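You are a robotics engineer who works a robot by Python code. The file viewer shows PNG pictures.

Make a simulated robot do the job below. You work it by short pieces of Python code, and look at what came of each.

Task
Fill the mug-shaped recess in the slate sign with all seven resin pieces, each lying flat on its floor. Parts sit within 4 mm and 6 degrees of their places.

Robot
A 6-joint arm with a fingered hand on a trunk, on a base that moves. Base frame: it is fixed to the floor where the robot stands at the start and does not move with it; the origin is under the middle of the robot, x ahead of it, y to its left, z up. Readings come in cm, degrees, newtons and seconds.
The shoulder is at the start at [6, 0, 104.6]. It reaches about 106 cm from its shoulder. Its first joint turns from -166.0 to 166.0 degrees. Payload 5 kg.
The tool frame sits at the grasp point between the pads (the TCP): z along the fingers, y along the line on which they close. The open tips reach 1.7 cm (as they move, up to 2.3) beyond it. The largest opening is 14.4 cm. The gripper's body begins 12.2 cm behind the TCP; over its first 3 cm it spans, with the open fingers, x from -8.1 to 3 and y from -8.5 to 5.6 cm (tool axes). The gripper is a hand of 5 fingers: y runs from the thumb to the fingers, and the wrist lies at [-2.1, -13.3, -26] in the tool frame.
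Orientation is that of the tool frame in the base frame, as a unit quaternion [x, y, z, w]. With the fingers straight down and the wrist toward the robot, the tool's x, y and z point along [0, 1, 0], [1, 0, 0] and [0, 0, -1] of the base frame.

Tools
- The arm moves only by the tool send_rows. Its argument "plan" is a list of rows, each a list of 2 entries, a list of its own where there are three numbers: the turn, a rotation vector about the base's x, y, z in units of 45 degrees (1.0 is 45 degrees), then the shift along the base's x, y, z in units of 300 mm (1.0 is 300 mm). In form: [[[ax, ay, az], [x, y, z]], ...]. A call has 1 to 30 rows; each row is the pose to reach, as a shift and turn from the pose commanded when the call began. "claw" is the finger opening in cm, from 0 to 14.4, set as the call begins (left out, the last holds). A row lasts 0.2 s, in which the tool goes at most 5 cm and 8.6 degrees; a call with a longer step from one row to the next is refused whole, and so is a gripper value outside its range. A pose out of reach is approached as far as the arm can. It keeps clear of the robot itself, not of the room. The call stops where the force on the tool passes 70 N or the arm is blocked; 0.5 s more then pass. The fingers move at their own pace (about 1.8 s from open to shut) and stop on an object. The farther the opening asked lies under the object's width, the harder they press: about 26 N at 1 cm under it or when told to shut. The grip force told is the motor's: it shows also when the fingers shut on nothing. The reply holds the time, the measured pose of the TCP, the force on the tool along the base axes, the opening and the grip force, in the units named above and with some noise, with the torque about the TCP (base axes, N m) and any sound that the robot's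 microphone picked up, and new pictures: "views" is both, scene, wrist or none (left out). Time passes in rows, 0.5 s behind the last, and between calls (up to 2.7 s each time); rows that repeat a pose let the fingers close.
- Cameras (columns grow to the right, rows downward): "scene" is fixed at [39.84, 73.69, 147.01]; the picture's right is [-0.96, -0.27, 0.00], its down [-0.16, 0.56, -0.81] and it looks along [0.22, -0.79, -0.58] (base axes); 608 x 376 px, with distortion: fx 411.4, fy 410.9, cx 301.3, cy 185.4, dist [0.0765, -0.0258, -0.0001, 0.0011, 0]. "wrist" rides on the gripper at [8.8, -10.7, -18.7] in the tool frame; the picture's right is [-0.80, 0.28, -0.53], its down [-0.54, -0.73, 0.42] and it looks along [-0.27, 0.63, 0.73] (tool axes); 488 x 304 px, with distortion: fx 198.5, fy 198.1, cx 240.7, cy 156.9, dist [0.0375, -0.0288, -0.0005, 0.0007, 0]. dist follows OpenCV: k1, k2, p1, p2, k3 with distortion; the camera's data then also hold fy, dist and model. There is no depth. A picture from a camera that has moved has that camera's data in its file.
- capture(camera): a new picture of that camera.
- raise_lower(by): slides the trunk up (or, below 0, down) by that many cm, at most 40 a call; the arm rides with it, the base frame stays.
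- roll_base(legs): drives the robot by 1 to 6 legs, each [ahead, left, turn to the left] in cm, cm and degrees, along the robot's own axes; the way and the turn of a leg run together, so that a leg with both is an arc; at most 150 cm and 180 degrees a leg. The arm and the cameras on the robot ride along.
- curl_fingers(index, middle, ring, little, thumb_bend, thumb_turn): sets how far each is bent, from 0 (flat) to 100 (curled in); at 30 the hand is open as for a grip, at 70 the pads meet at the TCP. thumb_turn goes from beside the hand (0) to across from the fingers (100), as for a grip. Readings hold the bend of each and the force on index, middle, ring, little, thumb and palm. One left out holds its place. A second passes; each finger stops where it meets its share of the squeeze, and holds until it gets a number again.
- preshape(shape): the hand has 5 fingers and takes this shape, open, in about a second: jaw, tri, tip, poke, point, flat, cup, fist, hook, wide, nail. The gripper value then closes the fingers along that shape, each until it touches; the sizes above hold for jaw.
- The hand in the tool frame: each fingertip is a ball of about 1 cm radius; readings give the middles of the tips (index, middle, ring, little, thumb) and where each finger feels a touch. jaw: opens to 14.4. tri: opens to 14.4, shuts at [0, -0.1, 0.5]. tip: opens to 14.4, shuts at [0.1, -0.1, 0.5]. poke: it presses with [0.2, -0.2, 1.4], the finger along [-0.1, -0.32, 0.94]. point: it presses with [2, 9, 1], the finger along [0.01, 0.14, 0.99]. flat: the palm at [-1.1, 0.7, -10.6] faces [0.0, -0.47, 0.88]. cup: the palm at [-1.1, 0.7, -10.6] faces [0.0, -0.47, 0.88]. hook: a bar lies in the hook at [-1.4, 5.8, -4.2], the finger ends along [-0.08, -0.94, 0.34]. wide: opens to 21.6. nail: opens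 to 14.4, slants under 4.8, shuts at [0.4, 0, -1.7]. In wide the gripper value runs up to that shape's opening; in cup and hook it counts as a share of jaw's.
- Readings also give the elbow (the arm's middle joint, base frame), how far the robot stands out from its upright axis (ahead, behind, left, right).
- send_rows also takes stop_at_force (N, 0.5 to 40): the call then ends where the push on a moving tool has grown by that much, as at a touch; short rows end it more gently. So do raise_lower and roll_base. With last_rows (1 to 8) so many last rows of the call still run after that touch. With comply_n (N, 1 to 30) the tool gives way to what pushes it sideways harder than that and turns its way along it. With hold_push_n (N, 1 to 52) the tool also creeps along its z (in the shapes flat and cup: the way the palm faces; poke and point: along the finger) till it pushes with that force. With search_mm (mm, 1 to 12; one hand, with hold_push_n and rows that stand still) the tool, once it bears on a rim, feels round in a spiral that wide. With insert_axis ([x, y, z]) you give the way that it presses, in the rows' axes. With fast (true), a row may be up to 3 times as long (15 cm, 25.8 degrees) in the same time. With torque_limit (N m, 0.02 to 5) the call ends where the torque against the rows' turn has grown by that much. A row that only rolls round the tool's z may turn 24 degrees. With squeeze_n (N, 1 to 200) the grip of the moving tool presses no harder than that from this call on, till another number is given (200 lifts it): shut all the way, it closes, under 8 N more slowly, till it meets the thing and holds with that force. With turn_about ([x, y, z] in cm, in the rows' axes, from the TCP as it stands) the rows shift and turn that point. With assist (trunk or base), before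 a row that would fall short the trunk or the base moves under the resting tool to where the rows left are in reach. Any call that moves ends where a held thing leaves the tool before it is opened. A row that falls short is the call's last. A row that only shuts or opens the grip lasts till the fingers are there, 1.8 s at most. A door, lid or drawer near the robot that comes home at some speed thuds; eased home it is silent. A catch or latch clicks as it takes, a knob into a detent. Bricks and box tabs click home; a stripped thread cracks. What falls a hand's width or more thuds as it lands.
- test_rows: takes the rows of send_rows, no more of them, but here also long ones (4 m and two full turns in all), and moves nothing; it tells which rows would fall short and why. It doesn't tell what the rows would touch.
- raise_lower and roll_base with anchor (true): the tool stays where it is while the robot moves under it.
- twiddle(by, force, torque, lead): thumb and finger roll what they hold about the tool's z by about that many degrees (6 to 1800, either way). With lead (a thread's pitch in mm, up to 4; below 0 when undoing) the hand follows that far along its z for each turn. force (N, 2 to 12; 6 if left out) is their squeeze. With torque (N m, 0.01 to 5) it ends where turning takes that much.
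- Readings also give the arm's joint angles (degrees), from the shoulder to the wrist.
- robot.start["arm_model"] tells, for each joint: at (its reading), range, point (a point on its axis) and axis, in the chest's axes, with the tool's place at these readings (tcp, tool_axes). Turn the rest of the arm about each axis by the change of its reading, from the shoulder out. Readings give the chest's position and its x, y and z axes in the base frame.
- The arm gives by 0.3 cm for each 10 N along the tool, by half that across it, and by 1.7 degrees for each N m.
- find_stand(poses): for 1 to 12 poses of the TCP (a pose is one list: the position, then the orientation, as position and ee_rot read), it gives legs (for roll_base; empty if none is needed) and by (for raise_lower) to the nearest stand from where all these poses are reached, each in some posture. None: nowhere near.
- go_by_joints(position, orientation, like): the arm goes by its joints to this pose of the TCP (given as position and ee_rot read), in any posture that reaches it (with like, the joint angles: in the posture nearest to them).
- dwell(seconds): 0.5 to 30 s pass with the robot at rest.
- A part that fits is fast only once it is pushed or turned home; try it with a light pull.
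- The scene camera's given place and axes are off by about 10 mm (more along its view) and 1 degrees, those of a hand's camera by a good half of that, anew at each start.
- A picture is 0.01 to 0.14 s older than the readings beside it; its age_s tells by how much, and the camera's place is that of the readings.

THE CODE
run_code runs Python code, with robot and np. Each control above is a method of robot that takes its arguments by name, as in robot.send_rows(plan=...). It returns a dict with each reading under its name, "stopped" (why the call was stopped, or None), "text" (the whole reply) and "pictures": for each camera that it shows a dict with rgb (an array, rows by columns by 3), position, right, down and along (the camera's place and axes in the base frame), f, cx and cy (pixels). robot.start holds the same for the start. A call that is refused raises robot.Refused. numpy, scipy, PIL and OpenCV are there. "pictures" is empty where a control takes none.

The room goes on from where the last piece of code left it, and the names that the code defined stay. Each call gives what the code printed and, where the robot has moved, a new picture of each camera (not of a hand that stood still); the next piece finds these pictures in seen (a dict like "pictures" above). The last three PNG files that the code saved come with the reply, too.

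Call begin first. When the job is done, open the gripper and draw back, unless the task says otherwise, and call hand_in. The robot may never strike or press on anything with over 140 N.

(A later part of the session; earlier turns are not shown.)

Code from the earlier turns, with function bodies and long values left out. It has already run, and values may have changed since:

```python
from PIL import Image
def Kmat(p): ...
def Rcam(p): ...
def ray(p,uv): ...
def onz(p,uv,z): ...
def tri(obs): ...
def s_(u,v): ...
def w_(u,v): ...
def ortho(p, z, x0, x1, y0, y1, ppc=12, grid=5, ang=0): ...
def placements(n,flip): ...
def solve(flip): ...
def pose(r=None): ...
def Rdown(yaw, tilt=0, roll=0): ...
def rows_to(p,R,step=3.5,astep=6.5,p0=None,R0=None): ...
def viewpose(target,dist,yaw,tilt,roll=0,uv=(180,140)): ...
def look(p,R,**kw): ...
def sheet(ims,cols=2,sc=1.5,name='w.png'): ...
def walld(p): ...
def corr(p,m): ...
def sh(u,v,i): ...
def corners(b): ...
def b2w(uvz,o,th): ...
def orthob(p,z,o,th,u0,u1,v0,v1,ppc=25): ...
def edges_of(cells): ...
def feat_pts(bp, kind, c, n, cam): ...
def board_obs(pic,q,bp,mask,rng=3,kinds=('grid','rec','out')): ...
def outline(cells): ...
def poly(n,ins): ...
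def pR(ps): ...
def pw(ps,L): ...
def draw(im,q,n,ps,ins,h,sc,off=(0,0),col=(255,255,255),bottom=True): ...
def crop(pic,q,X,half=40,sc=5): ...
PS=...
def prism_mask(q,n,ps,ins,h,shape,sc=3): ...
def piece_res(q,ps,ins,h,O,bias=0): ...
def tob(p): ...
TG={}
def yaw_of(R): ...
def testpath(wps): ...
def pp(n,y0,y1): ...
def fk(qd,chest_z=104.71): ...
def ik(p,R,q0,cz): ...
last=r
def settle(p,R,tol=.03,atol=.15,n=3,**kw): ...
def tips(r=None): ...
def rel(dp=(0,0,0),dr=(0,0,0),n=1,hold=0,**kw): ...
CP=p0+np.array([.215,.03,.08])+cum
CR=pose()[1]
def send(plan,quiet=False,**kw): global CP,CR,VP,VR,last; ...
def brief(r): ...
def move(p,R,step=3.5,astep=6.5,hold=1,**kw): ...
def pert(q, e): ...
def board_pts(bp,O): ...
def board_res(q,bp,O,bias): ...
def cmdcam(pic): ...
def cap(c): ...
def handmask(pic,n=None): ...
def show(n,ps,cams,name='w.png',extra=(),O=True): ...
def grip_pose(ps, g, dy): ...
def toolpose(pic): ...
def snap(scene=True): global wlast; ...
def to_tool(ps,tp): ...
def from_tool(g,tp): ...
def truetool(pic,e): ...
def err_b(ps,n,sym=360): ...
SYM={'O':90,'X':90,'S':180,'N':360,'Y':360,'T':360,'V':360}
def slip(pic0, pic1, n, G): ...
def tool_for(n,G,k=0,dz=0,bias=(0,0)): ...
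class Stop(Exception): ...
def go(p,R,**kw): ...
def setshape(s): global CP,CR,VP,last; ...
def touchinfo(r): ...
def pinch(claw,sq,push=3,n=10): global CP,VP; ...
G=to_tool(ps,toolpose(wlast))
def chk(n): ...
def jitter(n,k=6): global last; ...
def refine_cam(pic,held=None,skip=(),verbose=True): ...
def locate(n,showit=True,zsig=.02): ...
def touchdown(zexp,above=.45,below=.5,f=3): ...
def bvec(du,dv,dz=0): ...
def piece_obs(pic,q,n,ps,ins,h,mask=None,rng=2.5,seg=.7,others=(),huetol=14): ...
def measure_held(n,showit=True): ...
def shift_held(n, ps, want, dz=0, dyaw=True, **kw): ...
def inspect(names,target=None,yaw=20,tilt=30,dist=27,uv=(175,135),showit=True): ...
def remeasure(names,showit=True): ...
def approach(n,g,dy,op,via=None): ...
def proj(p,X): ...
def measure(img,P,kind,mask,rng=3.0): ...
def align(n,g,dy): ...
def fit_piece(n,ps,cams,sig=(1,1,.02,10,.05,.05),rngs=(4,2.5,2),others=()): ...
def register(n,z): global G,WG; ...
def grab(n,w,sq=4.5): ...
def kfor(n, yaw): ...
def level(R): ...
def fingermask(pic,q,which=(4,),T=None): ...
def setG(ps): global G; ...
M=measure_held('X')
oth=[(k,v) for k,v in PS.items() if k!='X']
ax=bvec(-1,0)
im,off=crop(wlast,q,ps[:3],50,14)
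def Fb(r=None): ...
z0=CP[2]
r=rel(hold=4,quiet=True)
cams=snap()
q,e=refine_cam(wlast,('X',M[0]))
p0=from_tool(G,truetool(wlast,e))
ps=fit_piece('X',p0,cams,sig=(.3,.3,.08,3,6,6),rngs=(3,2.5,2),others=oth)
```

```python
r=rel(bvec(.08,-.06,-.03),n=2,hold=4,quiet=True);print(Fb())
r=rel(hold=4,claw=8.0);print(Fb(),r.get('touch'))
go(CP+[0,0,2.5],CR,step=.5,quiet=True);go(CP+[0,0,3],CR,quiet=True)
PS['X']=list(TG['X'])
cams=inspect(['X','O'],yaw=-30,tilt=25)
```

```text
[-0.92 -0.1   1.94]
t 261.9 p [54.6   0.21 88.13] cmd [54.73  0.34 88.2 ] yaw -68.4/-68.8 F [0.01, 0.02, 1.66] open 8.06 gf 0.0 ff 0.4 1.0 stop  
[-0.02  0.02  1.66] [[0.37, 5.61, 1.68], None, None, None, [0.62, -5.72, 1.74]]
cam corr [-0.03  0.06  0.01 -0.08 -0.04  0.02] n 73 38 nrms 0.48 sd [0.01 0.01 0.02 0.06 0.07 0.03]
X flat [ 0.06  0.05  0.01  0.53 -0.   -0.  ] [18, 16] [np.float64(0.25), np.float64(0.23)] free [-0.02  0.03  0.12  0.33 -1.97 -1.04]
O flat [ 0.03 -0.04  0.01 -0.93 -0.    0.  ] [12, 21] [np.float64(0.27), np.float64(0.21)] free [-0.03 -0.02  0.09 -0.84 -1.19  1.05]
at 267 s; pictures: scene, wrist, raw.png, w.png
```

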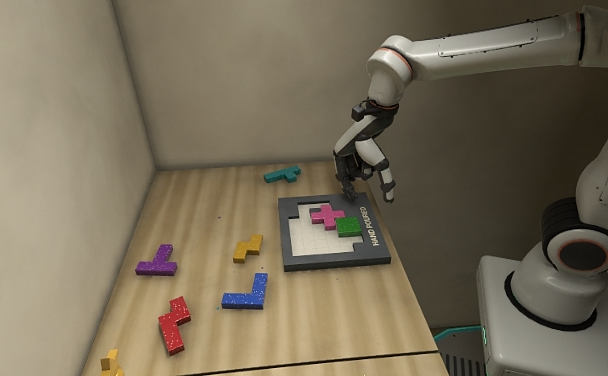

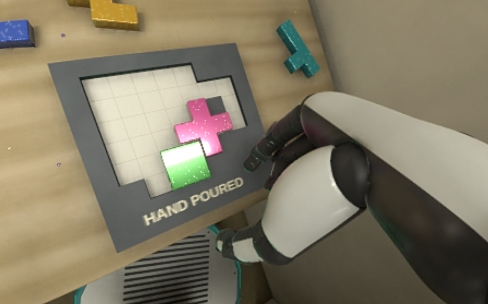

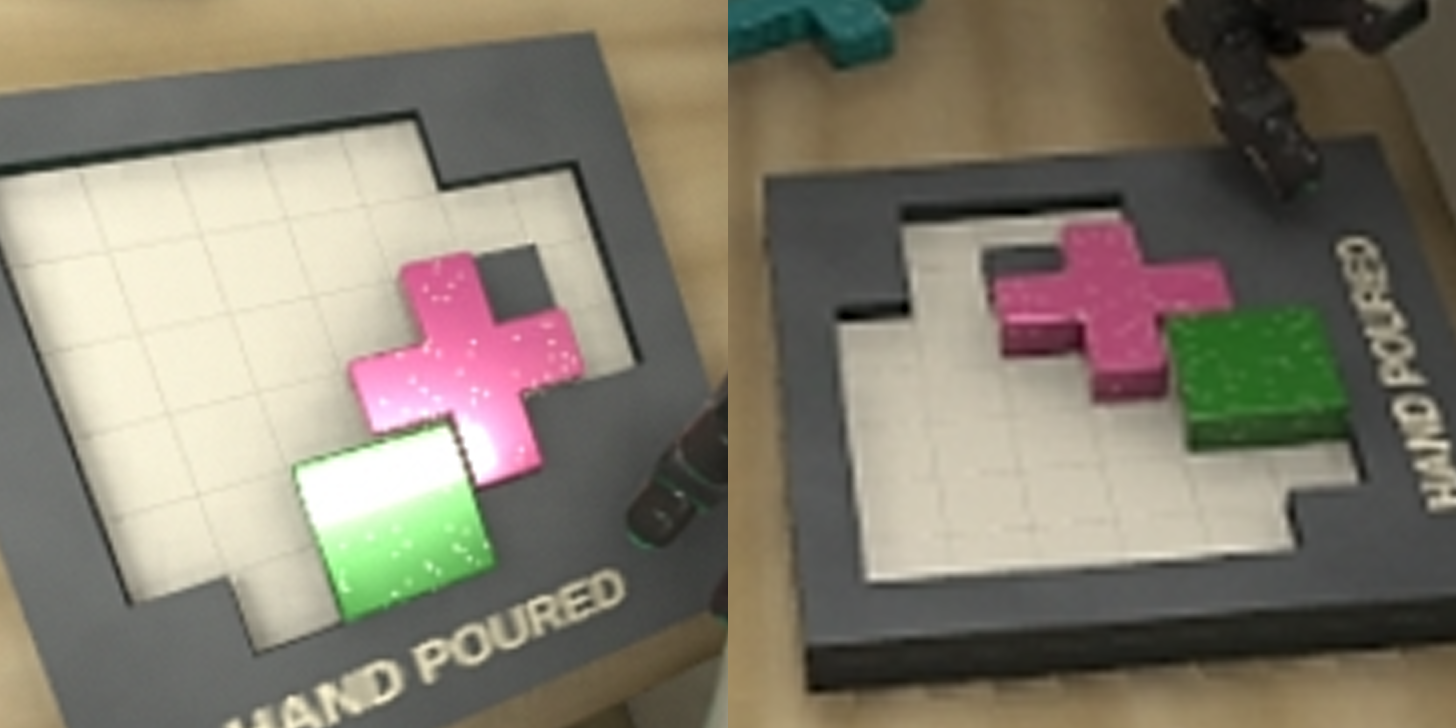

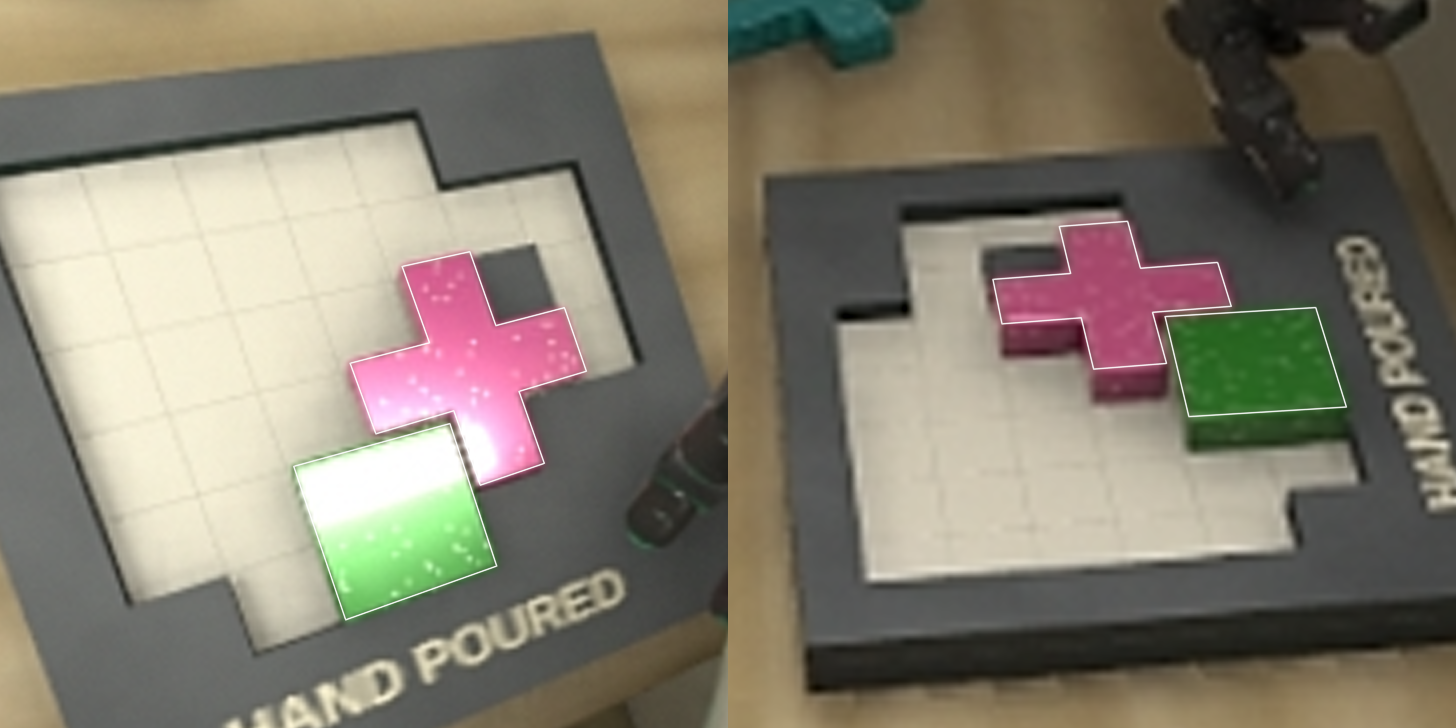

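```python
go([55,5,97],Rdown(0,10),quiet=True)
gT=(0,-.95);xy,y=grip_pose(PS['T'],gT,0);print(xy,y,tob(xy))
go([xy[0]-6,xy[1]-2,92],Rdown(y),claw=3.7,quiet=True)
go([xy[0]-3,xy[1]-1,89.5],Rdown(y),step=1,stop_at_force=4,quiet=True)
go([*xy,89.2],Rdown(y),step=.4,stop_at_force=2.5,hold=2)
align('T',gT,0)
```

```text
[85.728 20.932] 12.107998593965249 [ 3.555 42.883]
t 276.3 p [85.88 20.95 89.2 ] cmd [85.77 20.94 89.2 ] yaw 11.9/12.1 F [-0.05, -0.2, -0.16] open 3.73 gf 0.1 ff 0.1 0.0 stop  
cam corr [-0.13 -0.19  0.15  0.04  0.06 -0.03] n 0 22 nrms 1.52 sd [0.04 0.05 0.13 0.15 0.16 0.14]
T fit [85.61 21.51 86.52 12.29 -0.   -0.  ] sd [0.02 0.02 0.02 0.31 0.05 0.05] n [21, 25] med [0.13, 1.2]
tool true [85.67 20.82 89.3 ] yaw 11.9 z axis [-0.007  0.001 -1.   ] minus cmd [-0.1  -0.12  0.1 ]
correct [ 0.14 -0.24] 0.4 [0.1, 2.91, 0.46] [0.01, -2.94, 0.46]
at 277 s; pictures: scene, wrist, w.png
```

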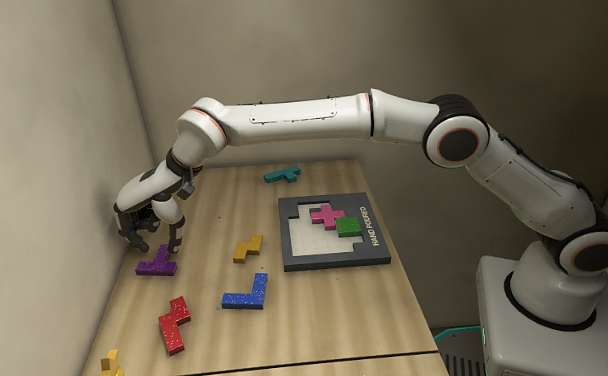

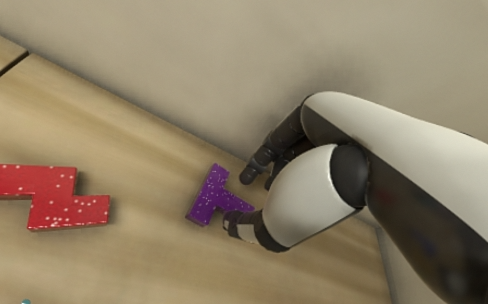

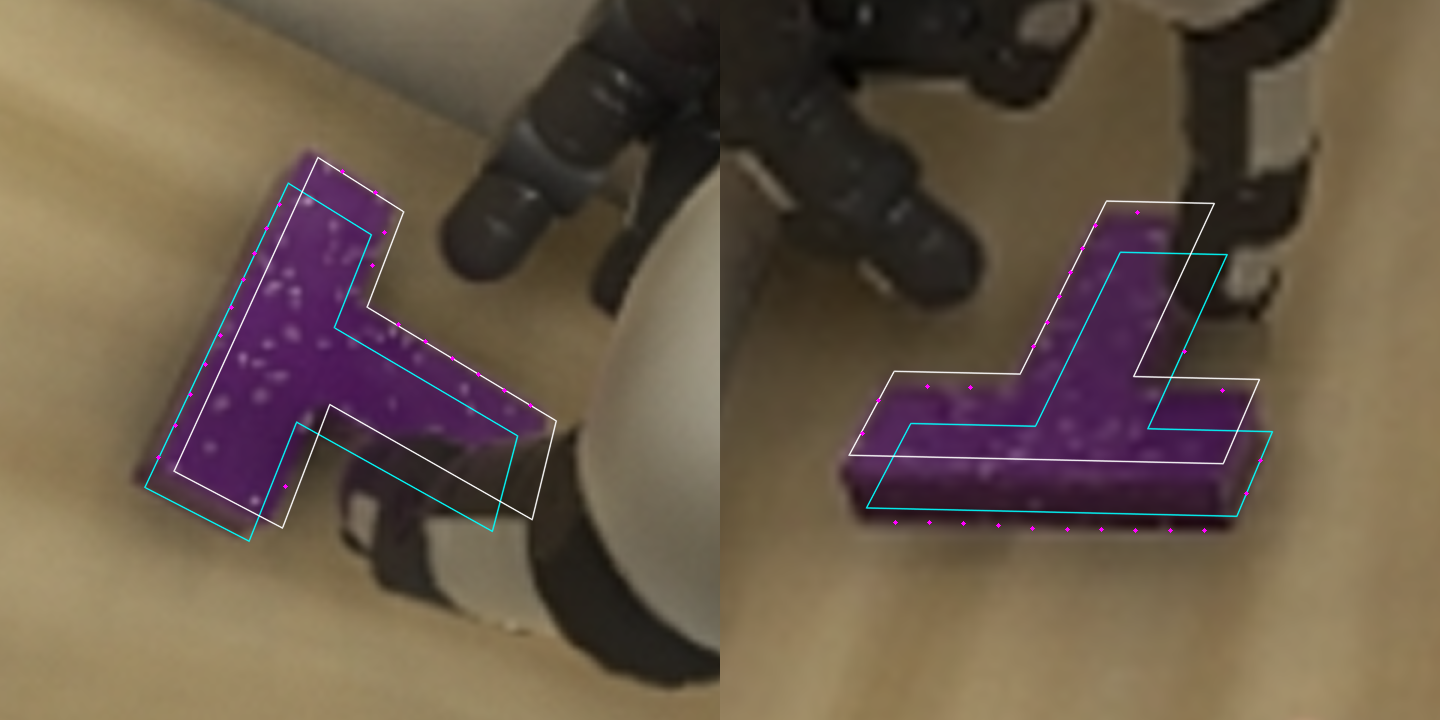

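```python
_pobs=piece_obs
def piece_obs(pic,q,n,ps,ins,h,mask=None,rng=2.5,seg=.6,others=(),huetol=14):
    O=_pobs(pic,q,n,ps,ins,h,mask,rng,seg,others,huetol);out=[]
    for o in O:
        if o[2] and pic['rgb'].shape[0]==304:
            U=proj(q,pw(ps,[[*o[0],0],[*o[0],-h]]));wd=abs((U[1]-U[0])@o[4])
            if .8<wd<6.5: continue
        out.append(o)
    return out
PS['T']=[85.53,21.86,86.53,12.11,0,0]
align('T',gT,0)
```

```text
cam corr [-0.07  0.05 -0.05 -0.02 -0.02  0.02] n 0 14 nrms 0.56 sd [0.03 0.04 0.08 0.15 0.15 0.14]
T fit [85.5  21.89 86.53 12.24 -0.    0.  ] sd [0.02 0.02 0.02 0.26 0.05 0.05] n [16, 32] med [0.06, 0.1]
tool true [85.9  20.66 89.2 ] yaw 12.4 z axis [ 0.001  0.    -1.   ] minus cmd [-0.02 -0.04 -0.01]
correct [-0.2  0.3] -0.18 [0.1, 2.91, 0.46] [0.01, -2.94, 0.46]
at 278 s; pictures: scene, wrist, w.png
```

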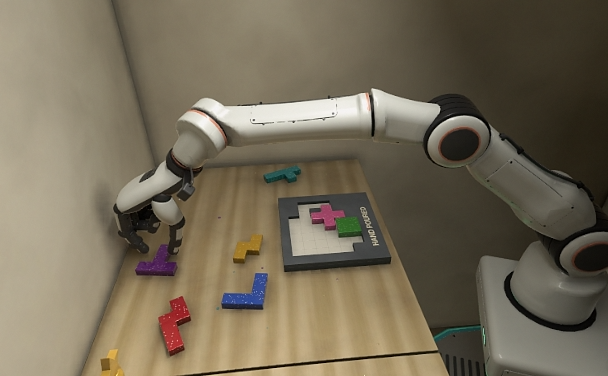

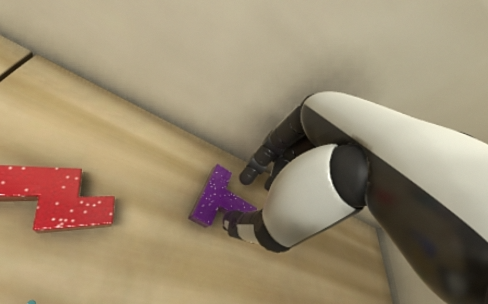

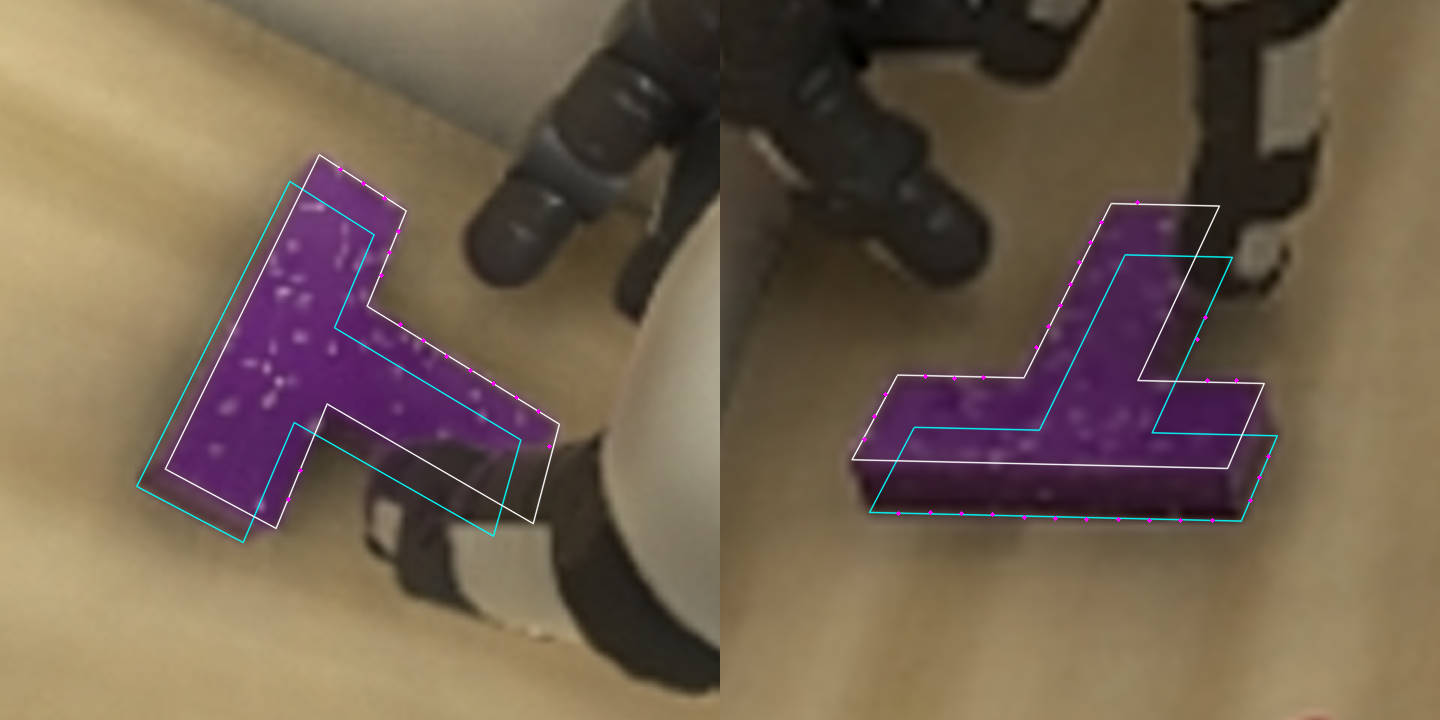

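```python
CUR='T';grab('T',2.35)
```

```text
t 281.8 p [85.64 20.93 86.82] cmd [85.72 21.03 86.82] yaw 12.5/12.3 F [0.4, 0.0, 0.8] open 4.01 gf 0.0 ff 0.8 0.0 stop stopped in row 10: the force on the tool changed by as much  
contact at 86.82, expected 86.74 [[0.35, 3.12, 1.73], None, None, None, None] [0.8, 0.0, 0.1, 0.0, 0.0, 0.0]
t 285.4 p [85.69 20.96 86.86] cmd [85.72 21.03 86.82] yaw 12.3/12.3 F [0.44, -0.28, 2.7] open 2.07 gf 4.9 ff 7.7 4.5 stop  
   tool z 86.68 (read 86.86) tips [[0.1, 1.94, 0.6], [0.06, -2.33, 0.39]] tip heights [1.069 1.26 ] touch [[0.27, 1.47, 1.16], None, None, None, [0.05, -1.41, 0.42]] F [0.44, -0.28, 2.7] [7.7, 0.1, 0.1, 0.1, 4.5, 0.0]
cam corr [-0.05  0.06 -0.04  0.   -0.02 -0.04] n 0 16 nrms 0.48 sd [0.03 0.04 0.07 0.14 0.15 0.14]
T fit [85.3  21.91 86.52 12.4   0.01  0.01] sd [0.03 0.03 0.02 0.47 0.1  0.1 ] n [29] med [0.07]
T fit [85.26 21.88 86.52 12.52  0.    0.  ] sd [0.03 0.05 0.02 0.63 0.1  0.1 ] n [11] med [0.09]
G [ 0.955 -0.274  0.124]
t 286.4 p [85.75 20.99 87.59] cmd [85.73 21.02 87.7 ] yaw 12.5/12.4 F [-0.13, -0.12, -0.57] open 2.07 gf 4.7 ff 4.3 4.3 stop  
slip px [-0.24  0.09 -0.6 ] ncc 0.91
    2.07 4.7 [0.1, 1.94, 0.6] [0.06, -2.33, 0.39] [[0.13, 1.09, 0.58], None, None, None, [0.01, -1.42, 0.46]]
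at 286 s; pictures: scene, wrist, w.png
```

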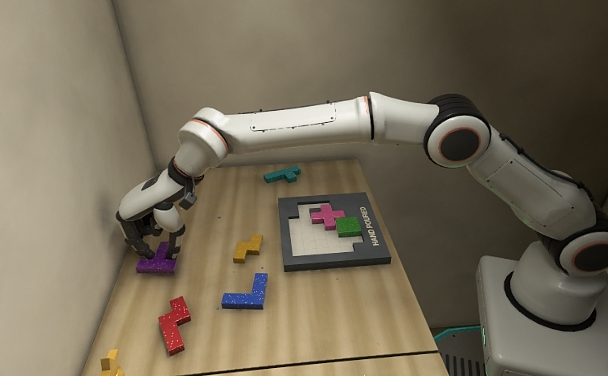

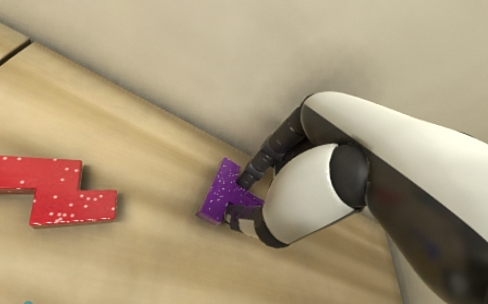

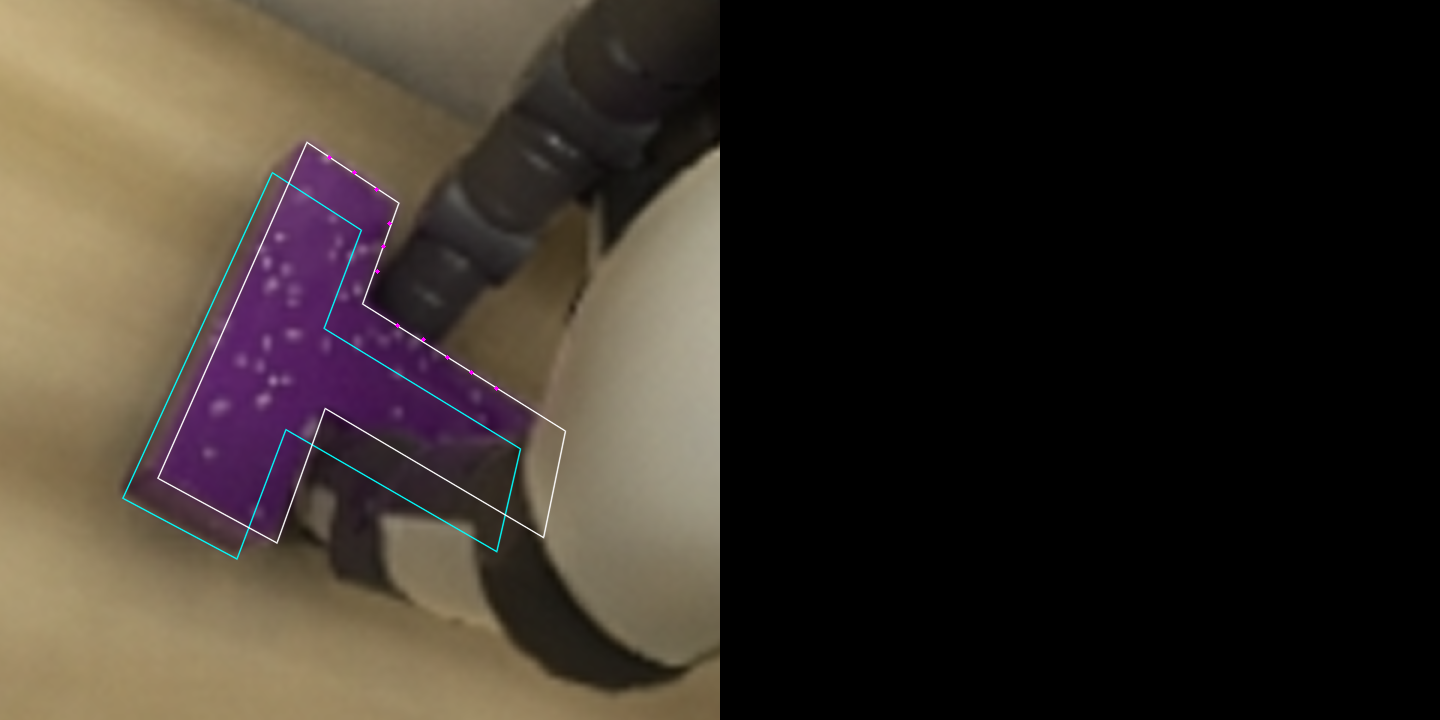

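```python
go([80,14,CP[2]],Rdown(10),step=1.2,astep=2.5,quiet=True);chk('T')
go([77,5,CP[2]],Rdown(-35),step=1.2,astep=3,quiet=True);chk('T')
go([75,5,90.2],Rdown(-40),step=.8,astep=2.5,quiet=True)
p,R=tool_for('T',G,0,2.0,(-.1,0));print(p,yaw_of(R))
go(p,level(R),step=1.5,astep=2.5,hold=2);M=measure_held('T')
```

```text
slip px [-0.29  0.12 -0.75] ncc 0.9
    2.07 4.2 [0.1, 1.94, 0.6] [0.06, -2.33, 0.39] [[0.08, 1.09, 0.55], None, None, None, [0.04, -1.45, 0.44]]
slip px [-0.41  0.25 -0.95] ncc 0.76
    2.07 4.9 [0.1, 1.94, 0.6] [0.06, -2.33, 0.39] [[0.08, 1.02, 0.61], None, None, None, [0.06, -1.33, 0.41]]
[58.741  4.455 90.018] -69.16882952666882
t 296.6 p [58.72  4.5  90.07] cmd [58.73  4.47 90.04] yaw -69.1/-69.2 F [-0.64, -0.04, -0.97] open 2.02 gf 4.8 ff 4.4 4.3 stop  
cam corr [-0.12  0.14  0.07 -0.16  0.01 -0.05] n 19 38 nrms 0.41 sd [0.01 0.01 0.02 0.07 0.08 0.06]
slip px [-0.4   0.51 -2.63] ncc 0.65
held err (u,v,z,yaw,rx,ry) [-0.14 -0.07  2.07  0.14  0.06 -0.13] tool-cmd [-0.07 -0.01  0.04]
 wrist [-0.17 -0.13  2.07  3.5   0.07 -0.11] 9  scene [-0.12 -0.14  2.07  2.02  0.03 -0.07] 21  both  [-0.13 -0.05  2.05  0.89 -0.45  3.32]
at 297 s; pictures: scene, wrist, w.png
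```

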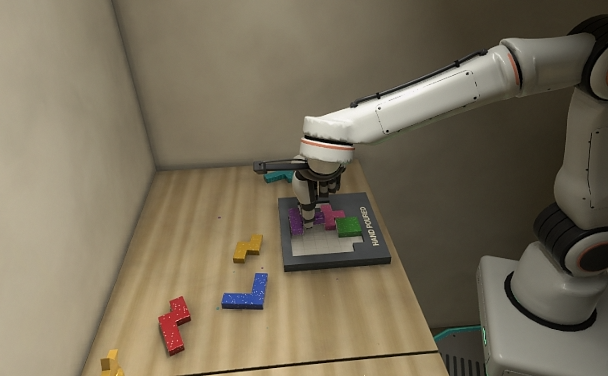

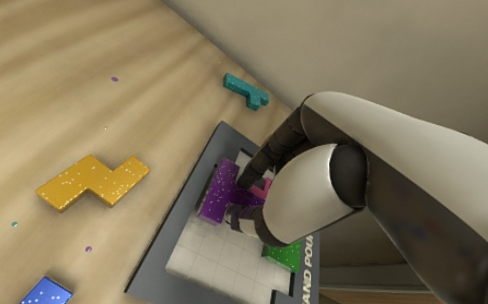

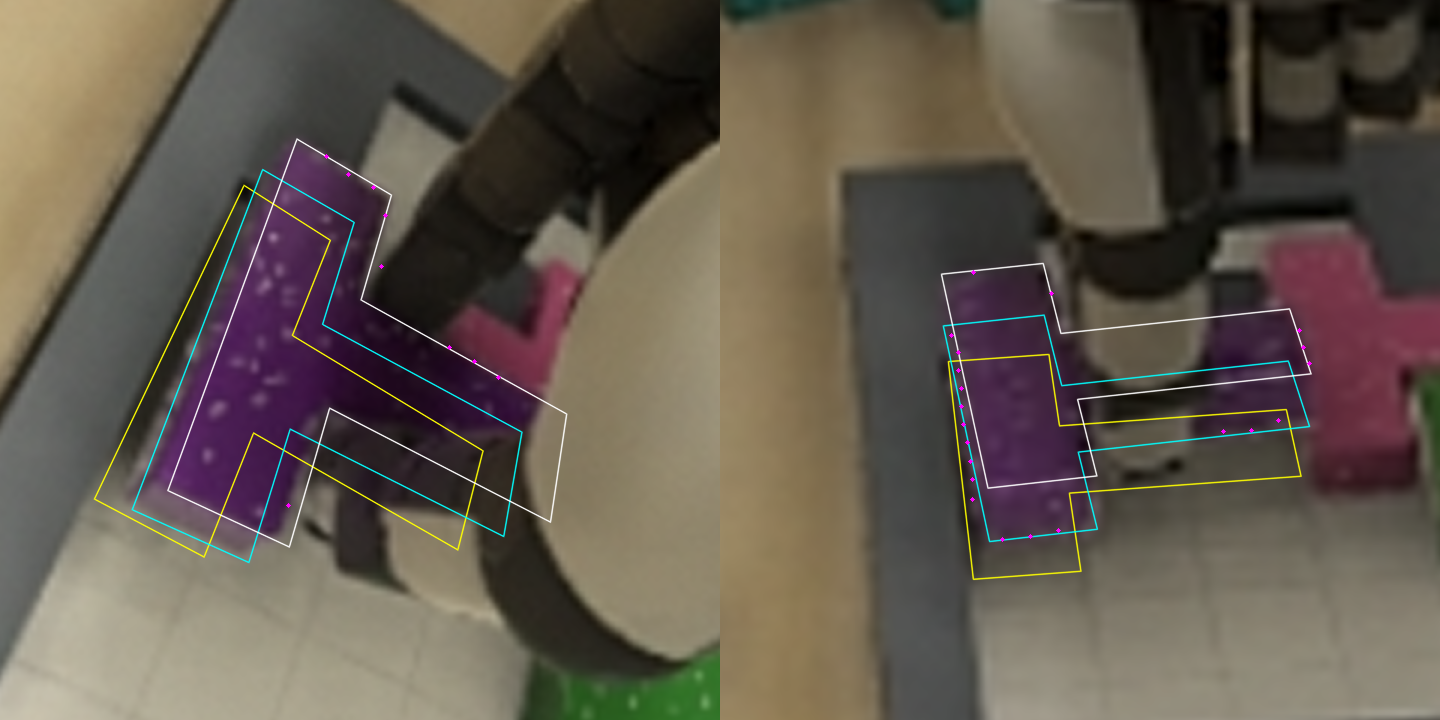

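```python
def fit_free(n,showit=True,sig=(.3,.3,.08,3,5,5),p0=None):
    cams=snap();pg=from_tool(G,toolpose(wlast));q,e=refine_cam(wlast,(n,pg));cams[0]=(wlast,q,cams[0][2]);p0=from_tool(G,truetool(wlast,e))
    ps=fit_piece(n,p0,cams,sig=sig,rngs=(3,2.5,2),others=[(k,v) for k,v in PS.items() if k!=n])
    print(' rigid',err_b(p0,n,SYM[n]).round(2)[:4],' fit',err_b(ps,n,SYM[n]).round(2)[:4],'tilt about u %.1f, v %.1f'%(ps[4:]@bvec(1,0)[:2],ps[4:]@bvec(0,1)[:2]))
    if showit:show(n,ps,cams)
    return ps
ps=fit_free('T',False);setG(ps)
r=shift_held('T',ps,(-0.4,-0.02,0),step=.5,quiet=True);z0=CP[2]
r=move(CP+[0,0,-2.3],CR,step=.09,hold=0,stop_at_force=2);print('went down',z0-CP[2],r.get('touch'))
r=rel(hold=3,quiet=True);print(Fb());ps=fit_free('T')
```

```text
cam corr [-0.12  0.14  0.07 -0.15  0.01 -0.04] n 19 38 nrms 0.4 sd [0.01 0.01 0.02 0.07 0.08 0.06]
T fit [ 59.49   5.08  89.96 -68.2   -0.32   3.79] sd [0.02 0.06 0.06 0.45 0.72 0.8 ] n [9, 21] med [0.21, 0.08]
 rigid [-0.14 -0.07  2.07  0.15]  fit [-0.14 -0.03  2.07  0.8 ] tilt about u -3.7, v 1.1
G [ 0.997 -0.278  0.124]
t 301.0 p [58.65  4.7  88.73] cmd [58.63  4.73 88.73] yaw -70.1/-70.0 F [0.9, 0.1, 0.5] open 1.91 gf 4.2 ff 4.7 4.6 stop stopped in row 16: the force on the tool changed by as much  
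went down 1.3346322982095273 [[0.14, 1.15, 0.56], None, None, None, [-0.02, -1.34, 0.59]]
[0.3  1.06 1.14]
cam corr [-0.11 -0.03  0.01 -0.2  -0.02  0.14] n 16 42 nrms 0.42 sd [0.01 0.01 0.01 0.06 0.08 0.06]
T fit [ 59.42   5.31  88.57 -69.4   -4.73   8.29] sd [0.02 0.06 0.06 0.5  0.84 0.82] n [8, 25] med [0.13, 0.13]
 rigid [-0.38 -0.07  0.78 -0.21]  fit [-0.39 -0.01  0.68 -0.4 ] tilt about u -9.4, v -1.4
at 302 s; pictures: scene, wrist, w.png
```

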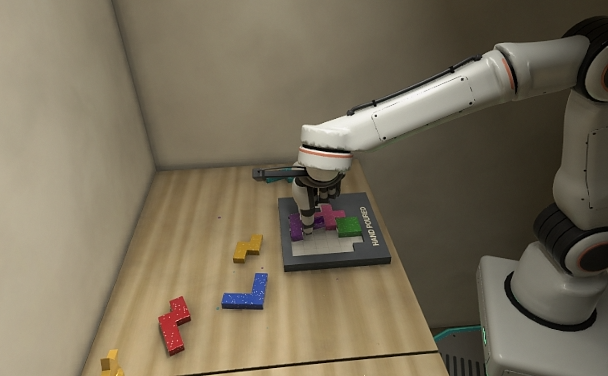

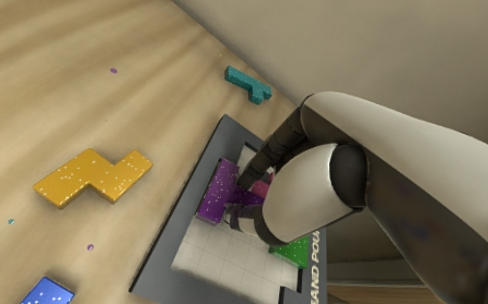

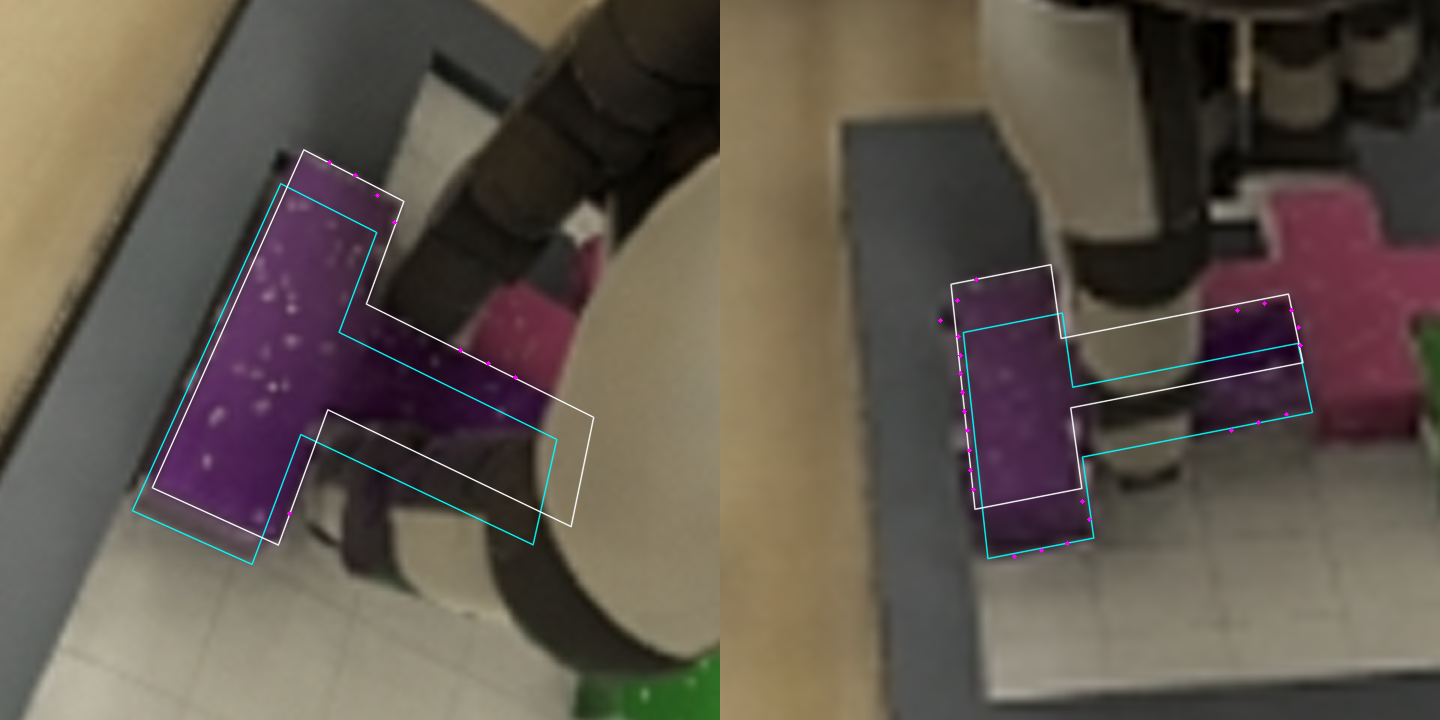

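```python
for i in range(4):
    r=rel(bvec(0,.07),hold=4,quiet=True);F=Fb();print(i,F)
    if F[1]<-.8:break
for i in range(7):
    r=rel((0,0,-.1),hold=4,quiet=True);F=Fb();print('down',i,F,r['opening'],r.get('touch'))
    if F[2]>2.5 or abs(F[1])>2.5:break
ps=fit_free('T')
```

```text
0 [ 0.03 -0.32 -0.35]
1 [ 0.27  0.03 -0.83]
2 [ 0.18 -0.19 -0.56]
3 [-0.12 -0.12 -0.56]
down 0 [ 0.01 -0.41 -0.3 ] 1.88 [[0.01, 1.07, 0.66], None, None, None, [0.02, -1.4, 0.56]]
down 1 [ 0.12 -0.2  -0.31] 1.88 [[-0.06, 1.21, 0.55], None, None, None, [0.04, -1.44, 0.55]]
down 2 [ 0.39 -0.47 -0.23] 1.88 [[0.09, 1.14, 0.54], None, None, None, [0.01, -1.41, 0.53]]
down 3 [ 0.35 -2.05  0.41] 1.88 [[-0.01, 1.01, 0.62], None, None, None, [-0.01, -1.33, 0.35]]
down 4 [ 0.26 -1.38  0.24] 1.86 [[0.04, 1.08, 0.54], None, None, None, [0.03, -1.27, 0.37]]
down 5 [-0.53 -2.91  1.  ] 1.95 [[0.14, 1.16, 0.66], None, None, None, [0.0, -1.36, 0.35]]
cam corr [-0.09  0.12 -0.04 -0.17  0.1  -0.07] n 14 44 nrms 0.4 sd [0.01 0.01 0.01 0.06 0.08 0.06]
T fit [ 59.49   5.39  88.13 -69.75  -2.54   1.66] sd [0.03 0.06 0.06 0.6  0.87 0.99] n [7, 24] med [0.07, 0.22]
 rigid [-0.38  0.17  0.19 -0.22]  fit [-0.43  0.08  0.24 -0.74] tilt about u -2.5, v -1.8
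at 314 s; pictures: scene, wrist, w.png
```

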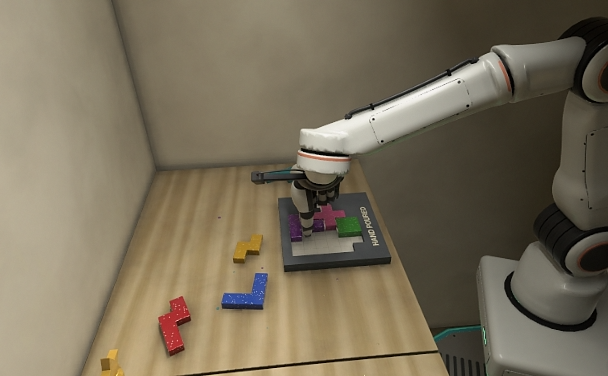

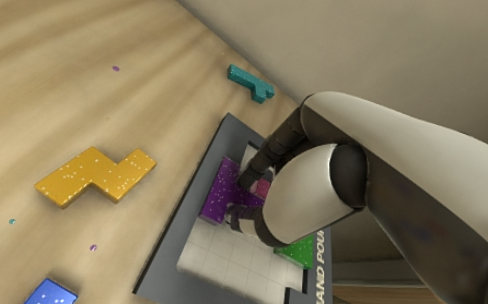

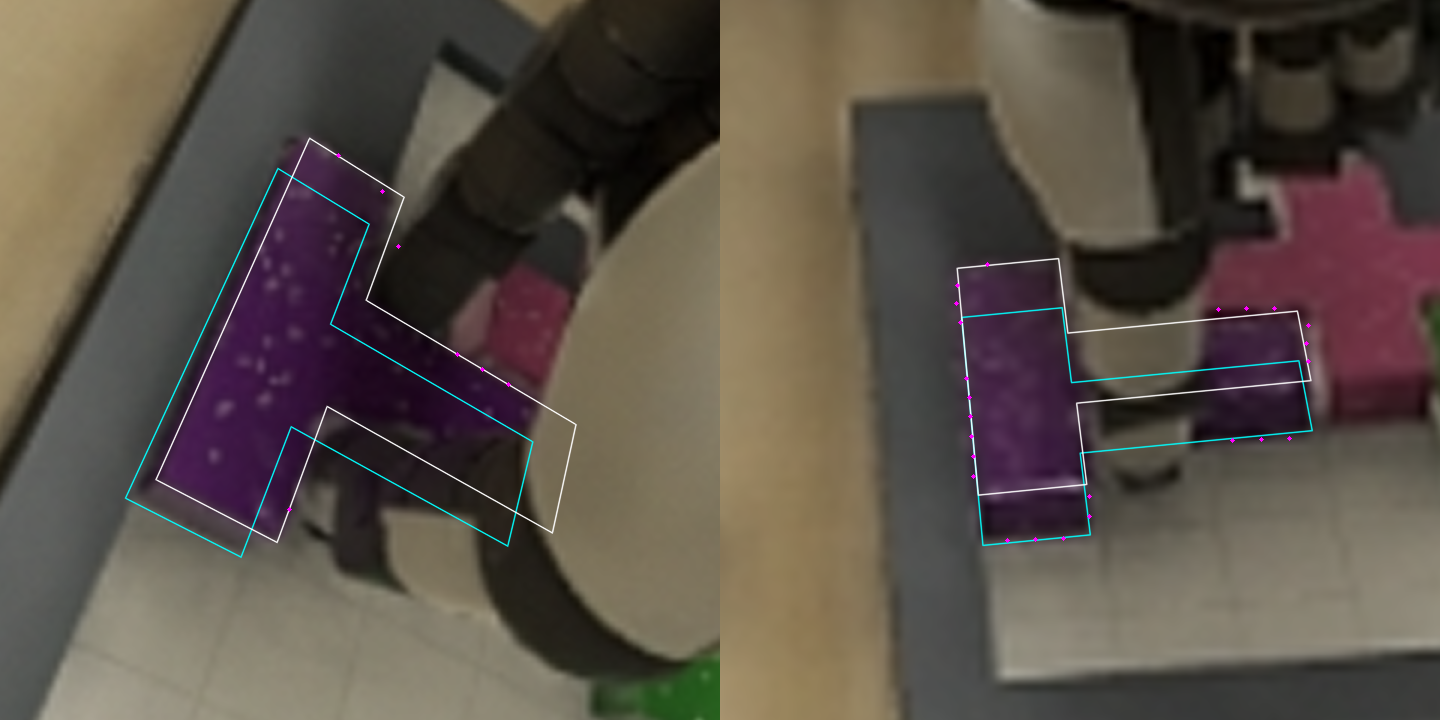

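```python
r=rel(bvec(0,-.1),hold=3,quiet=True);print(Fb())
for i in range(5):
    r=rel(bvec(.095,0),hold=3,quiet=True);F=Fb();print(i,F)
    if F[0]<-1.5:break
r=move(CP+[0,0,-.3],CR,step=.06,hold=0,stop_at_force=2);r=rel(hold=3,quiet=True);print(Fb())
ps=fit_free('T',False)
r=rel((0,0,.05),hold=4,claw=3.0);print(Fb(),r.get('touch'))
go(CP+[0,0,2.5],CR,step=.5,quiet=True);go(CP+[0,0,3],CR,quiet=True)
PS['T']=list(TG['T'])
cams=inspect(['T','X','O'],yaw=-20,tilt=22)
```

```text
[ 0.69 -1.74  1.97]
0 [-0.36 -1.    2.15]
1 [-1.73 -2.1   2.42]
t 317.5 p [58.81  4.68 88.27] cmd [58.86  4.61 88.13] yaw -70.1/-70.0 F [-1.2, 0.1, 0.9] open 1.89 gf 4.5 ff 4.3 4.5 stop stopped in row 3: the force on the tool changed by as much a 
[-0.14 -0.77  0.24]
cam corr [-0.03  0.07 -0.1  -0.11  0.05 -0.03] n 15 44 nrms 0.37 sd [0.01 0.01 0.01 0.06 0.07 0.06]
T fit [ 59.54   5.25  88.07 -69.42  -2.05   0.34] sd [0.03 0.06 0.07 0.64 0.87 0.96] n [8, 24] med [0.07, 0.2]
 rigid [-0.22  0.07  0.19 -0.14]  fit [-0.29  0.08  0.18 -0.41] tilt about u -1.1, v -1.8
t 320.4 p [58.93  4.65 88.26] cmd [58.86  4.61 88.18] yaw -70.1/-70.0 F [0.22, 0.12, -0.14] open 2.91 gf 0.0 ff 0.1 0.1 stop  
[-0.03  0.25 -0.14] None
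cam corr [-0.1  -0.02 -0.01  0.04 -0.09  0.03] n 59 37 nrms 0.61 sd [0.02 0.01 0.03 0.06 0.08 0.04]
T flat [-0.15  0.06  0.02  0.31  0.   -0.  ] [23, 36] [np.float64(0.19), np.float64(0.3)] free [-0.16 -0.03  0.12  0.59  0.98 -1.44]
X flat [ 0.06 -0.03  0.01  0.67 -0.   -0.  ] [19, 15] [np.float64(0.09), np.float64(0.27)] free [-0.01 -0.06  0.13  0.41 -1.89 -0.18]
O flat [ 0.09 -0.02  0.01 -0.91 -0.   -0.  ] [20, 24] [np.float64(0.21), np.float64(0.26)] free [ 0.02 -0.02  0.06 -0.79 -1.84  0.48]
at 325 s; pictures: scene, wrist, raw.png, w.png
```

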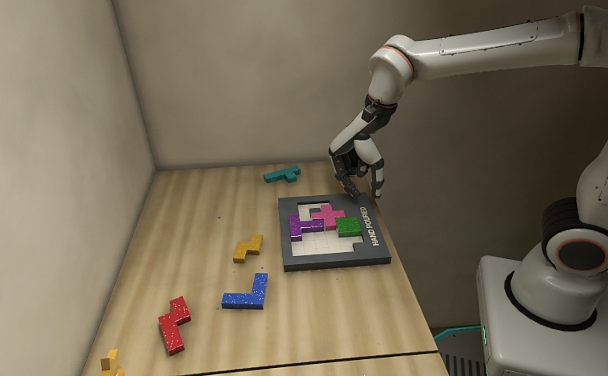

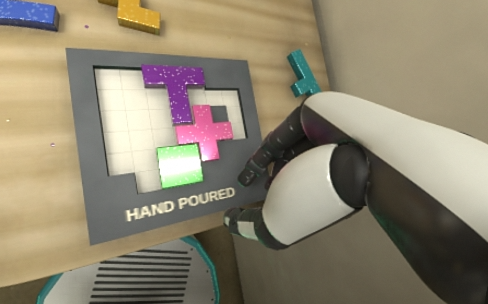

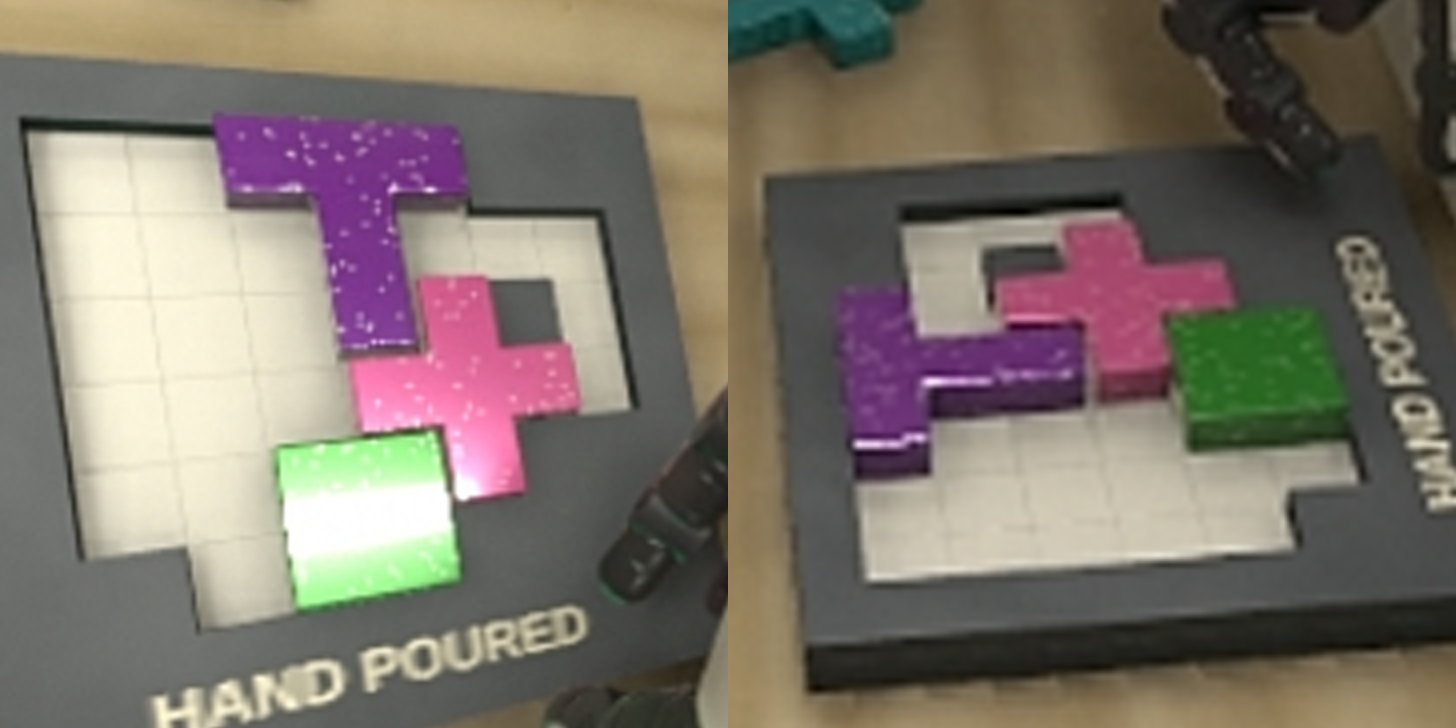

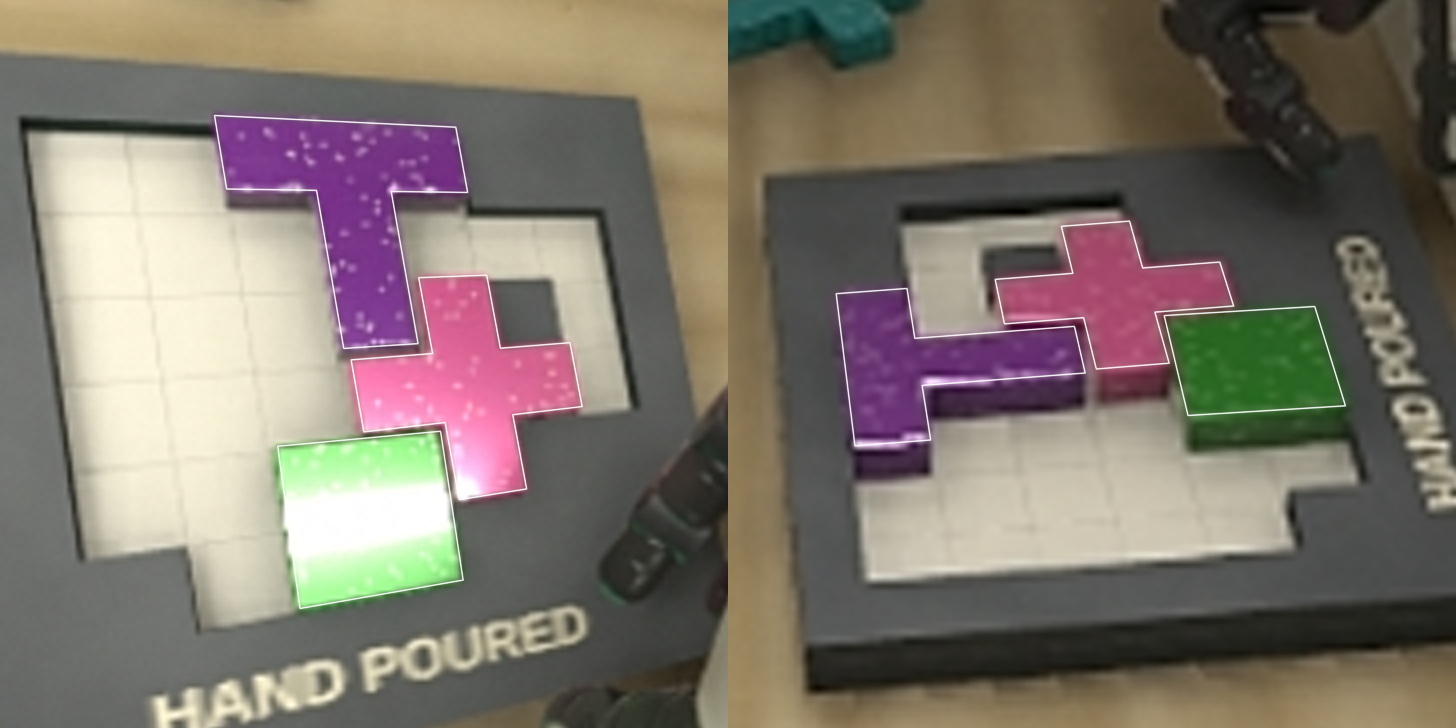

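```python
gV=(-1.56,.72)
go([55,5,97],Rdown(15,10),quiet=True)
approach('V',gV,180,3.6,via=[([62,20,96],60)])
```

```text
[64.72  26.747] 102.52043381709296
cam corr [-0.05 -0.09  0.01  0.01  0.03 -0.01] n 8 0 nrms 1.04 sd [0.03 0.02 0.06 0.14 0.15 0.12]
V fit [ 64.36  25.03  86.52 -77.86  -0.    -0.  ] sd [0.02 0.02 0.02 0.34 0.05 0.05] n [15, 29] med [0.06, 0.39]
tool true [64.56 26.81 89.13] yaw 102.5 z axis [-0.004  0.002 -1.   ] minus cmd [-0.12  0.07 -0.04]
correct [ 0.17 -0.1 ] -0.31 [0.06, 2.87, 0.57] [0.02, -2.91, 0.39]
at 335 s; pictures: scene, wrist, w.png
```

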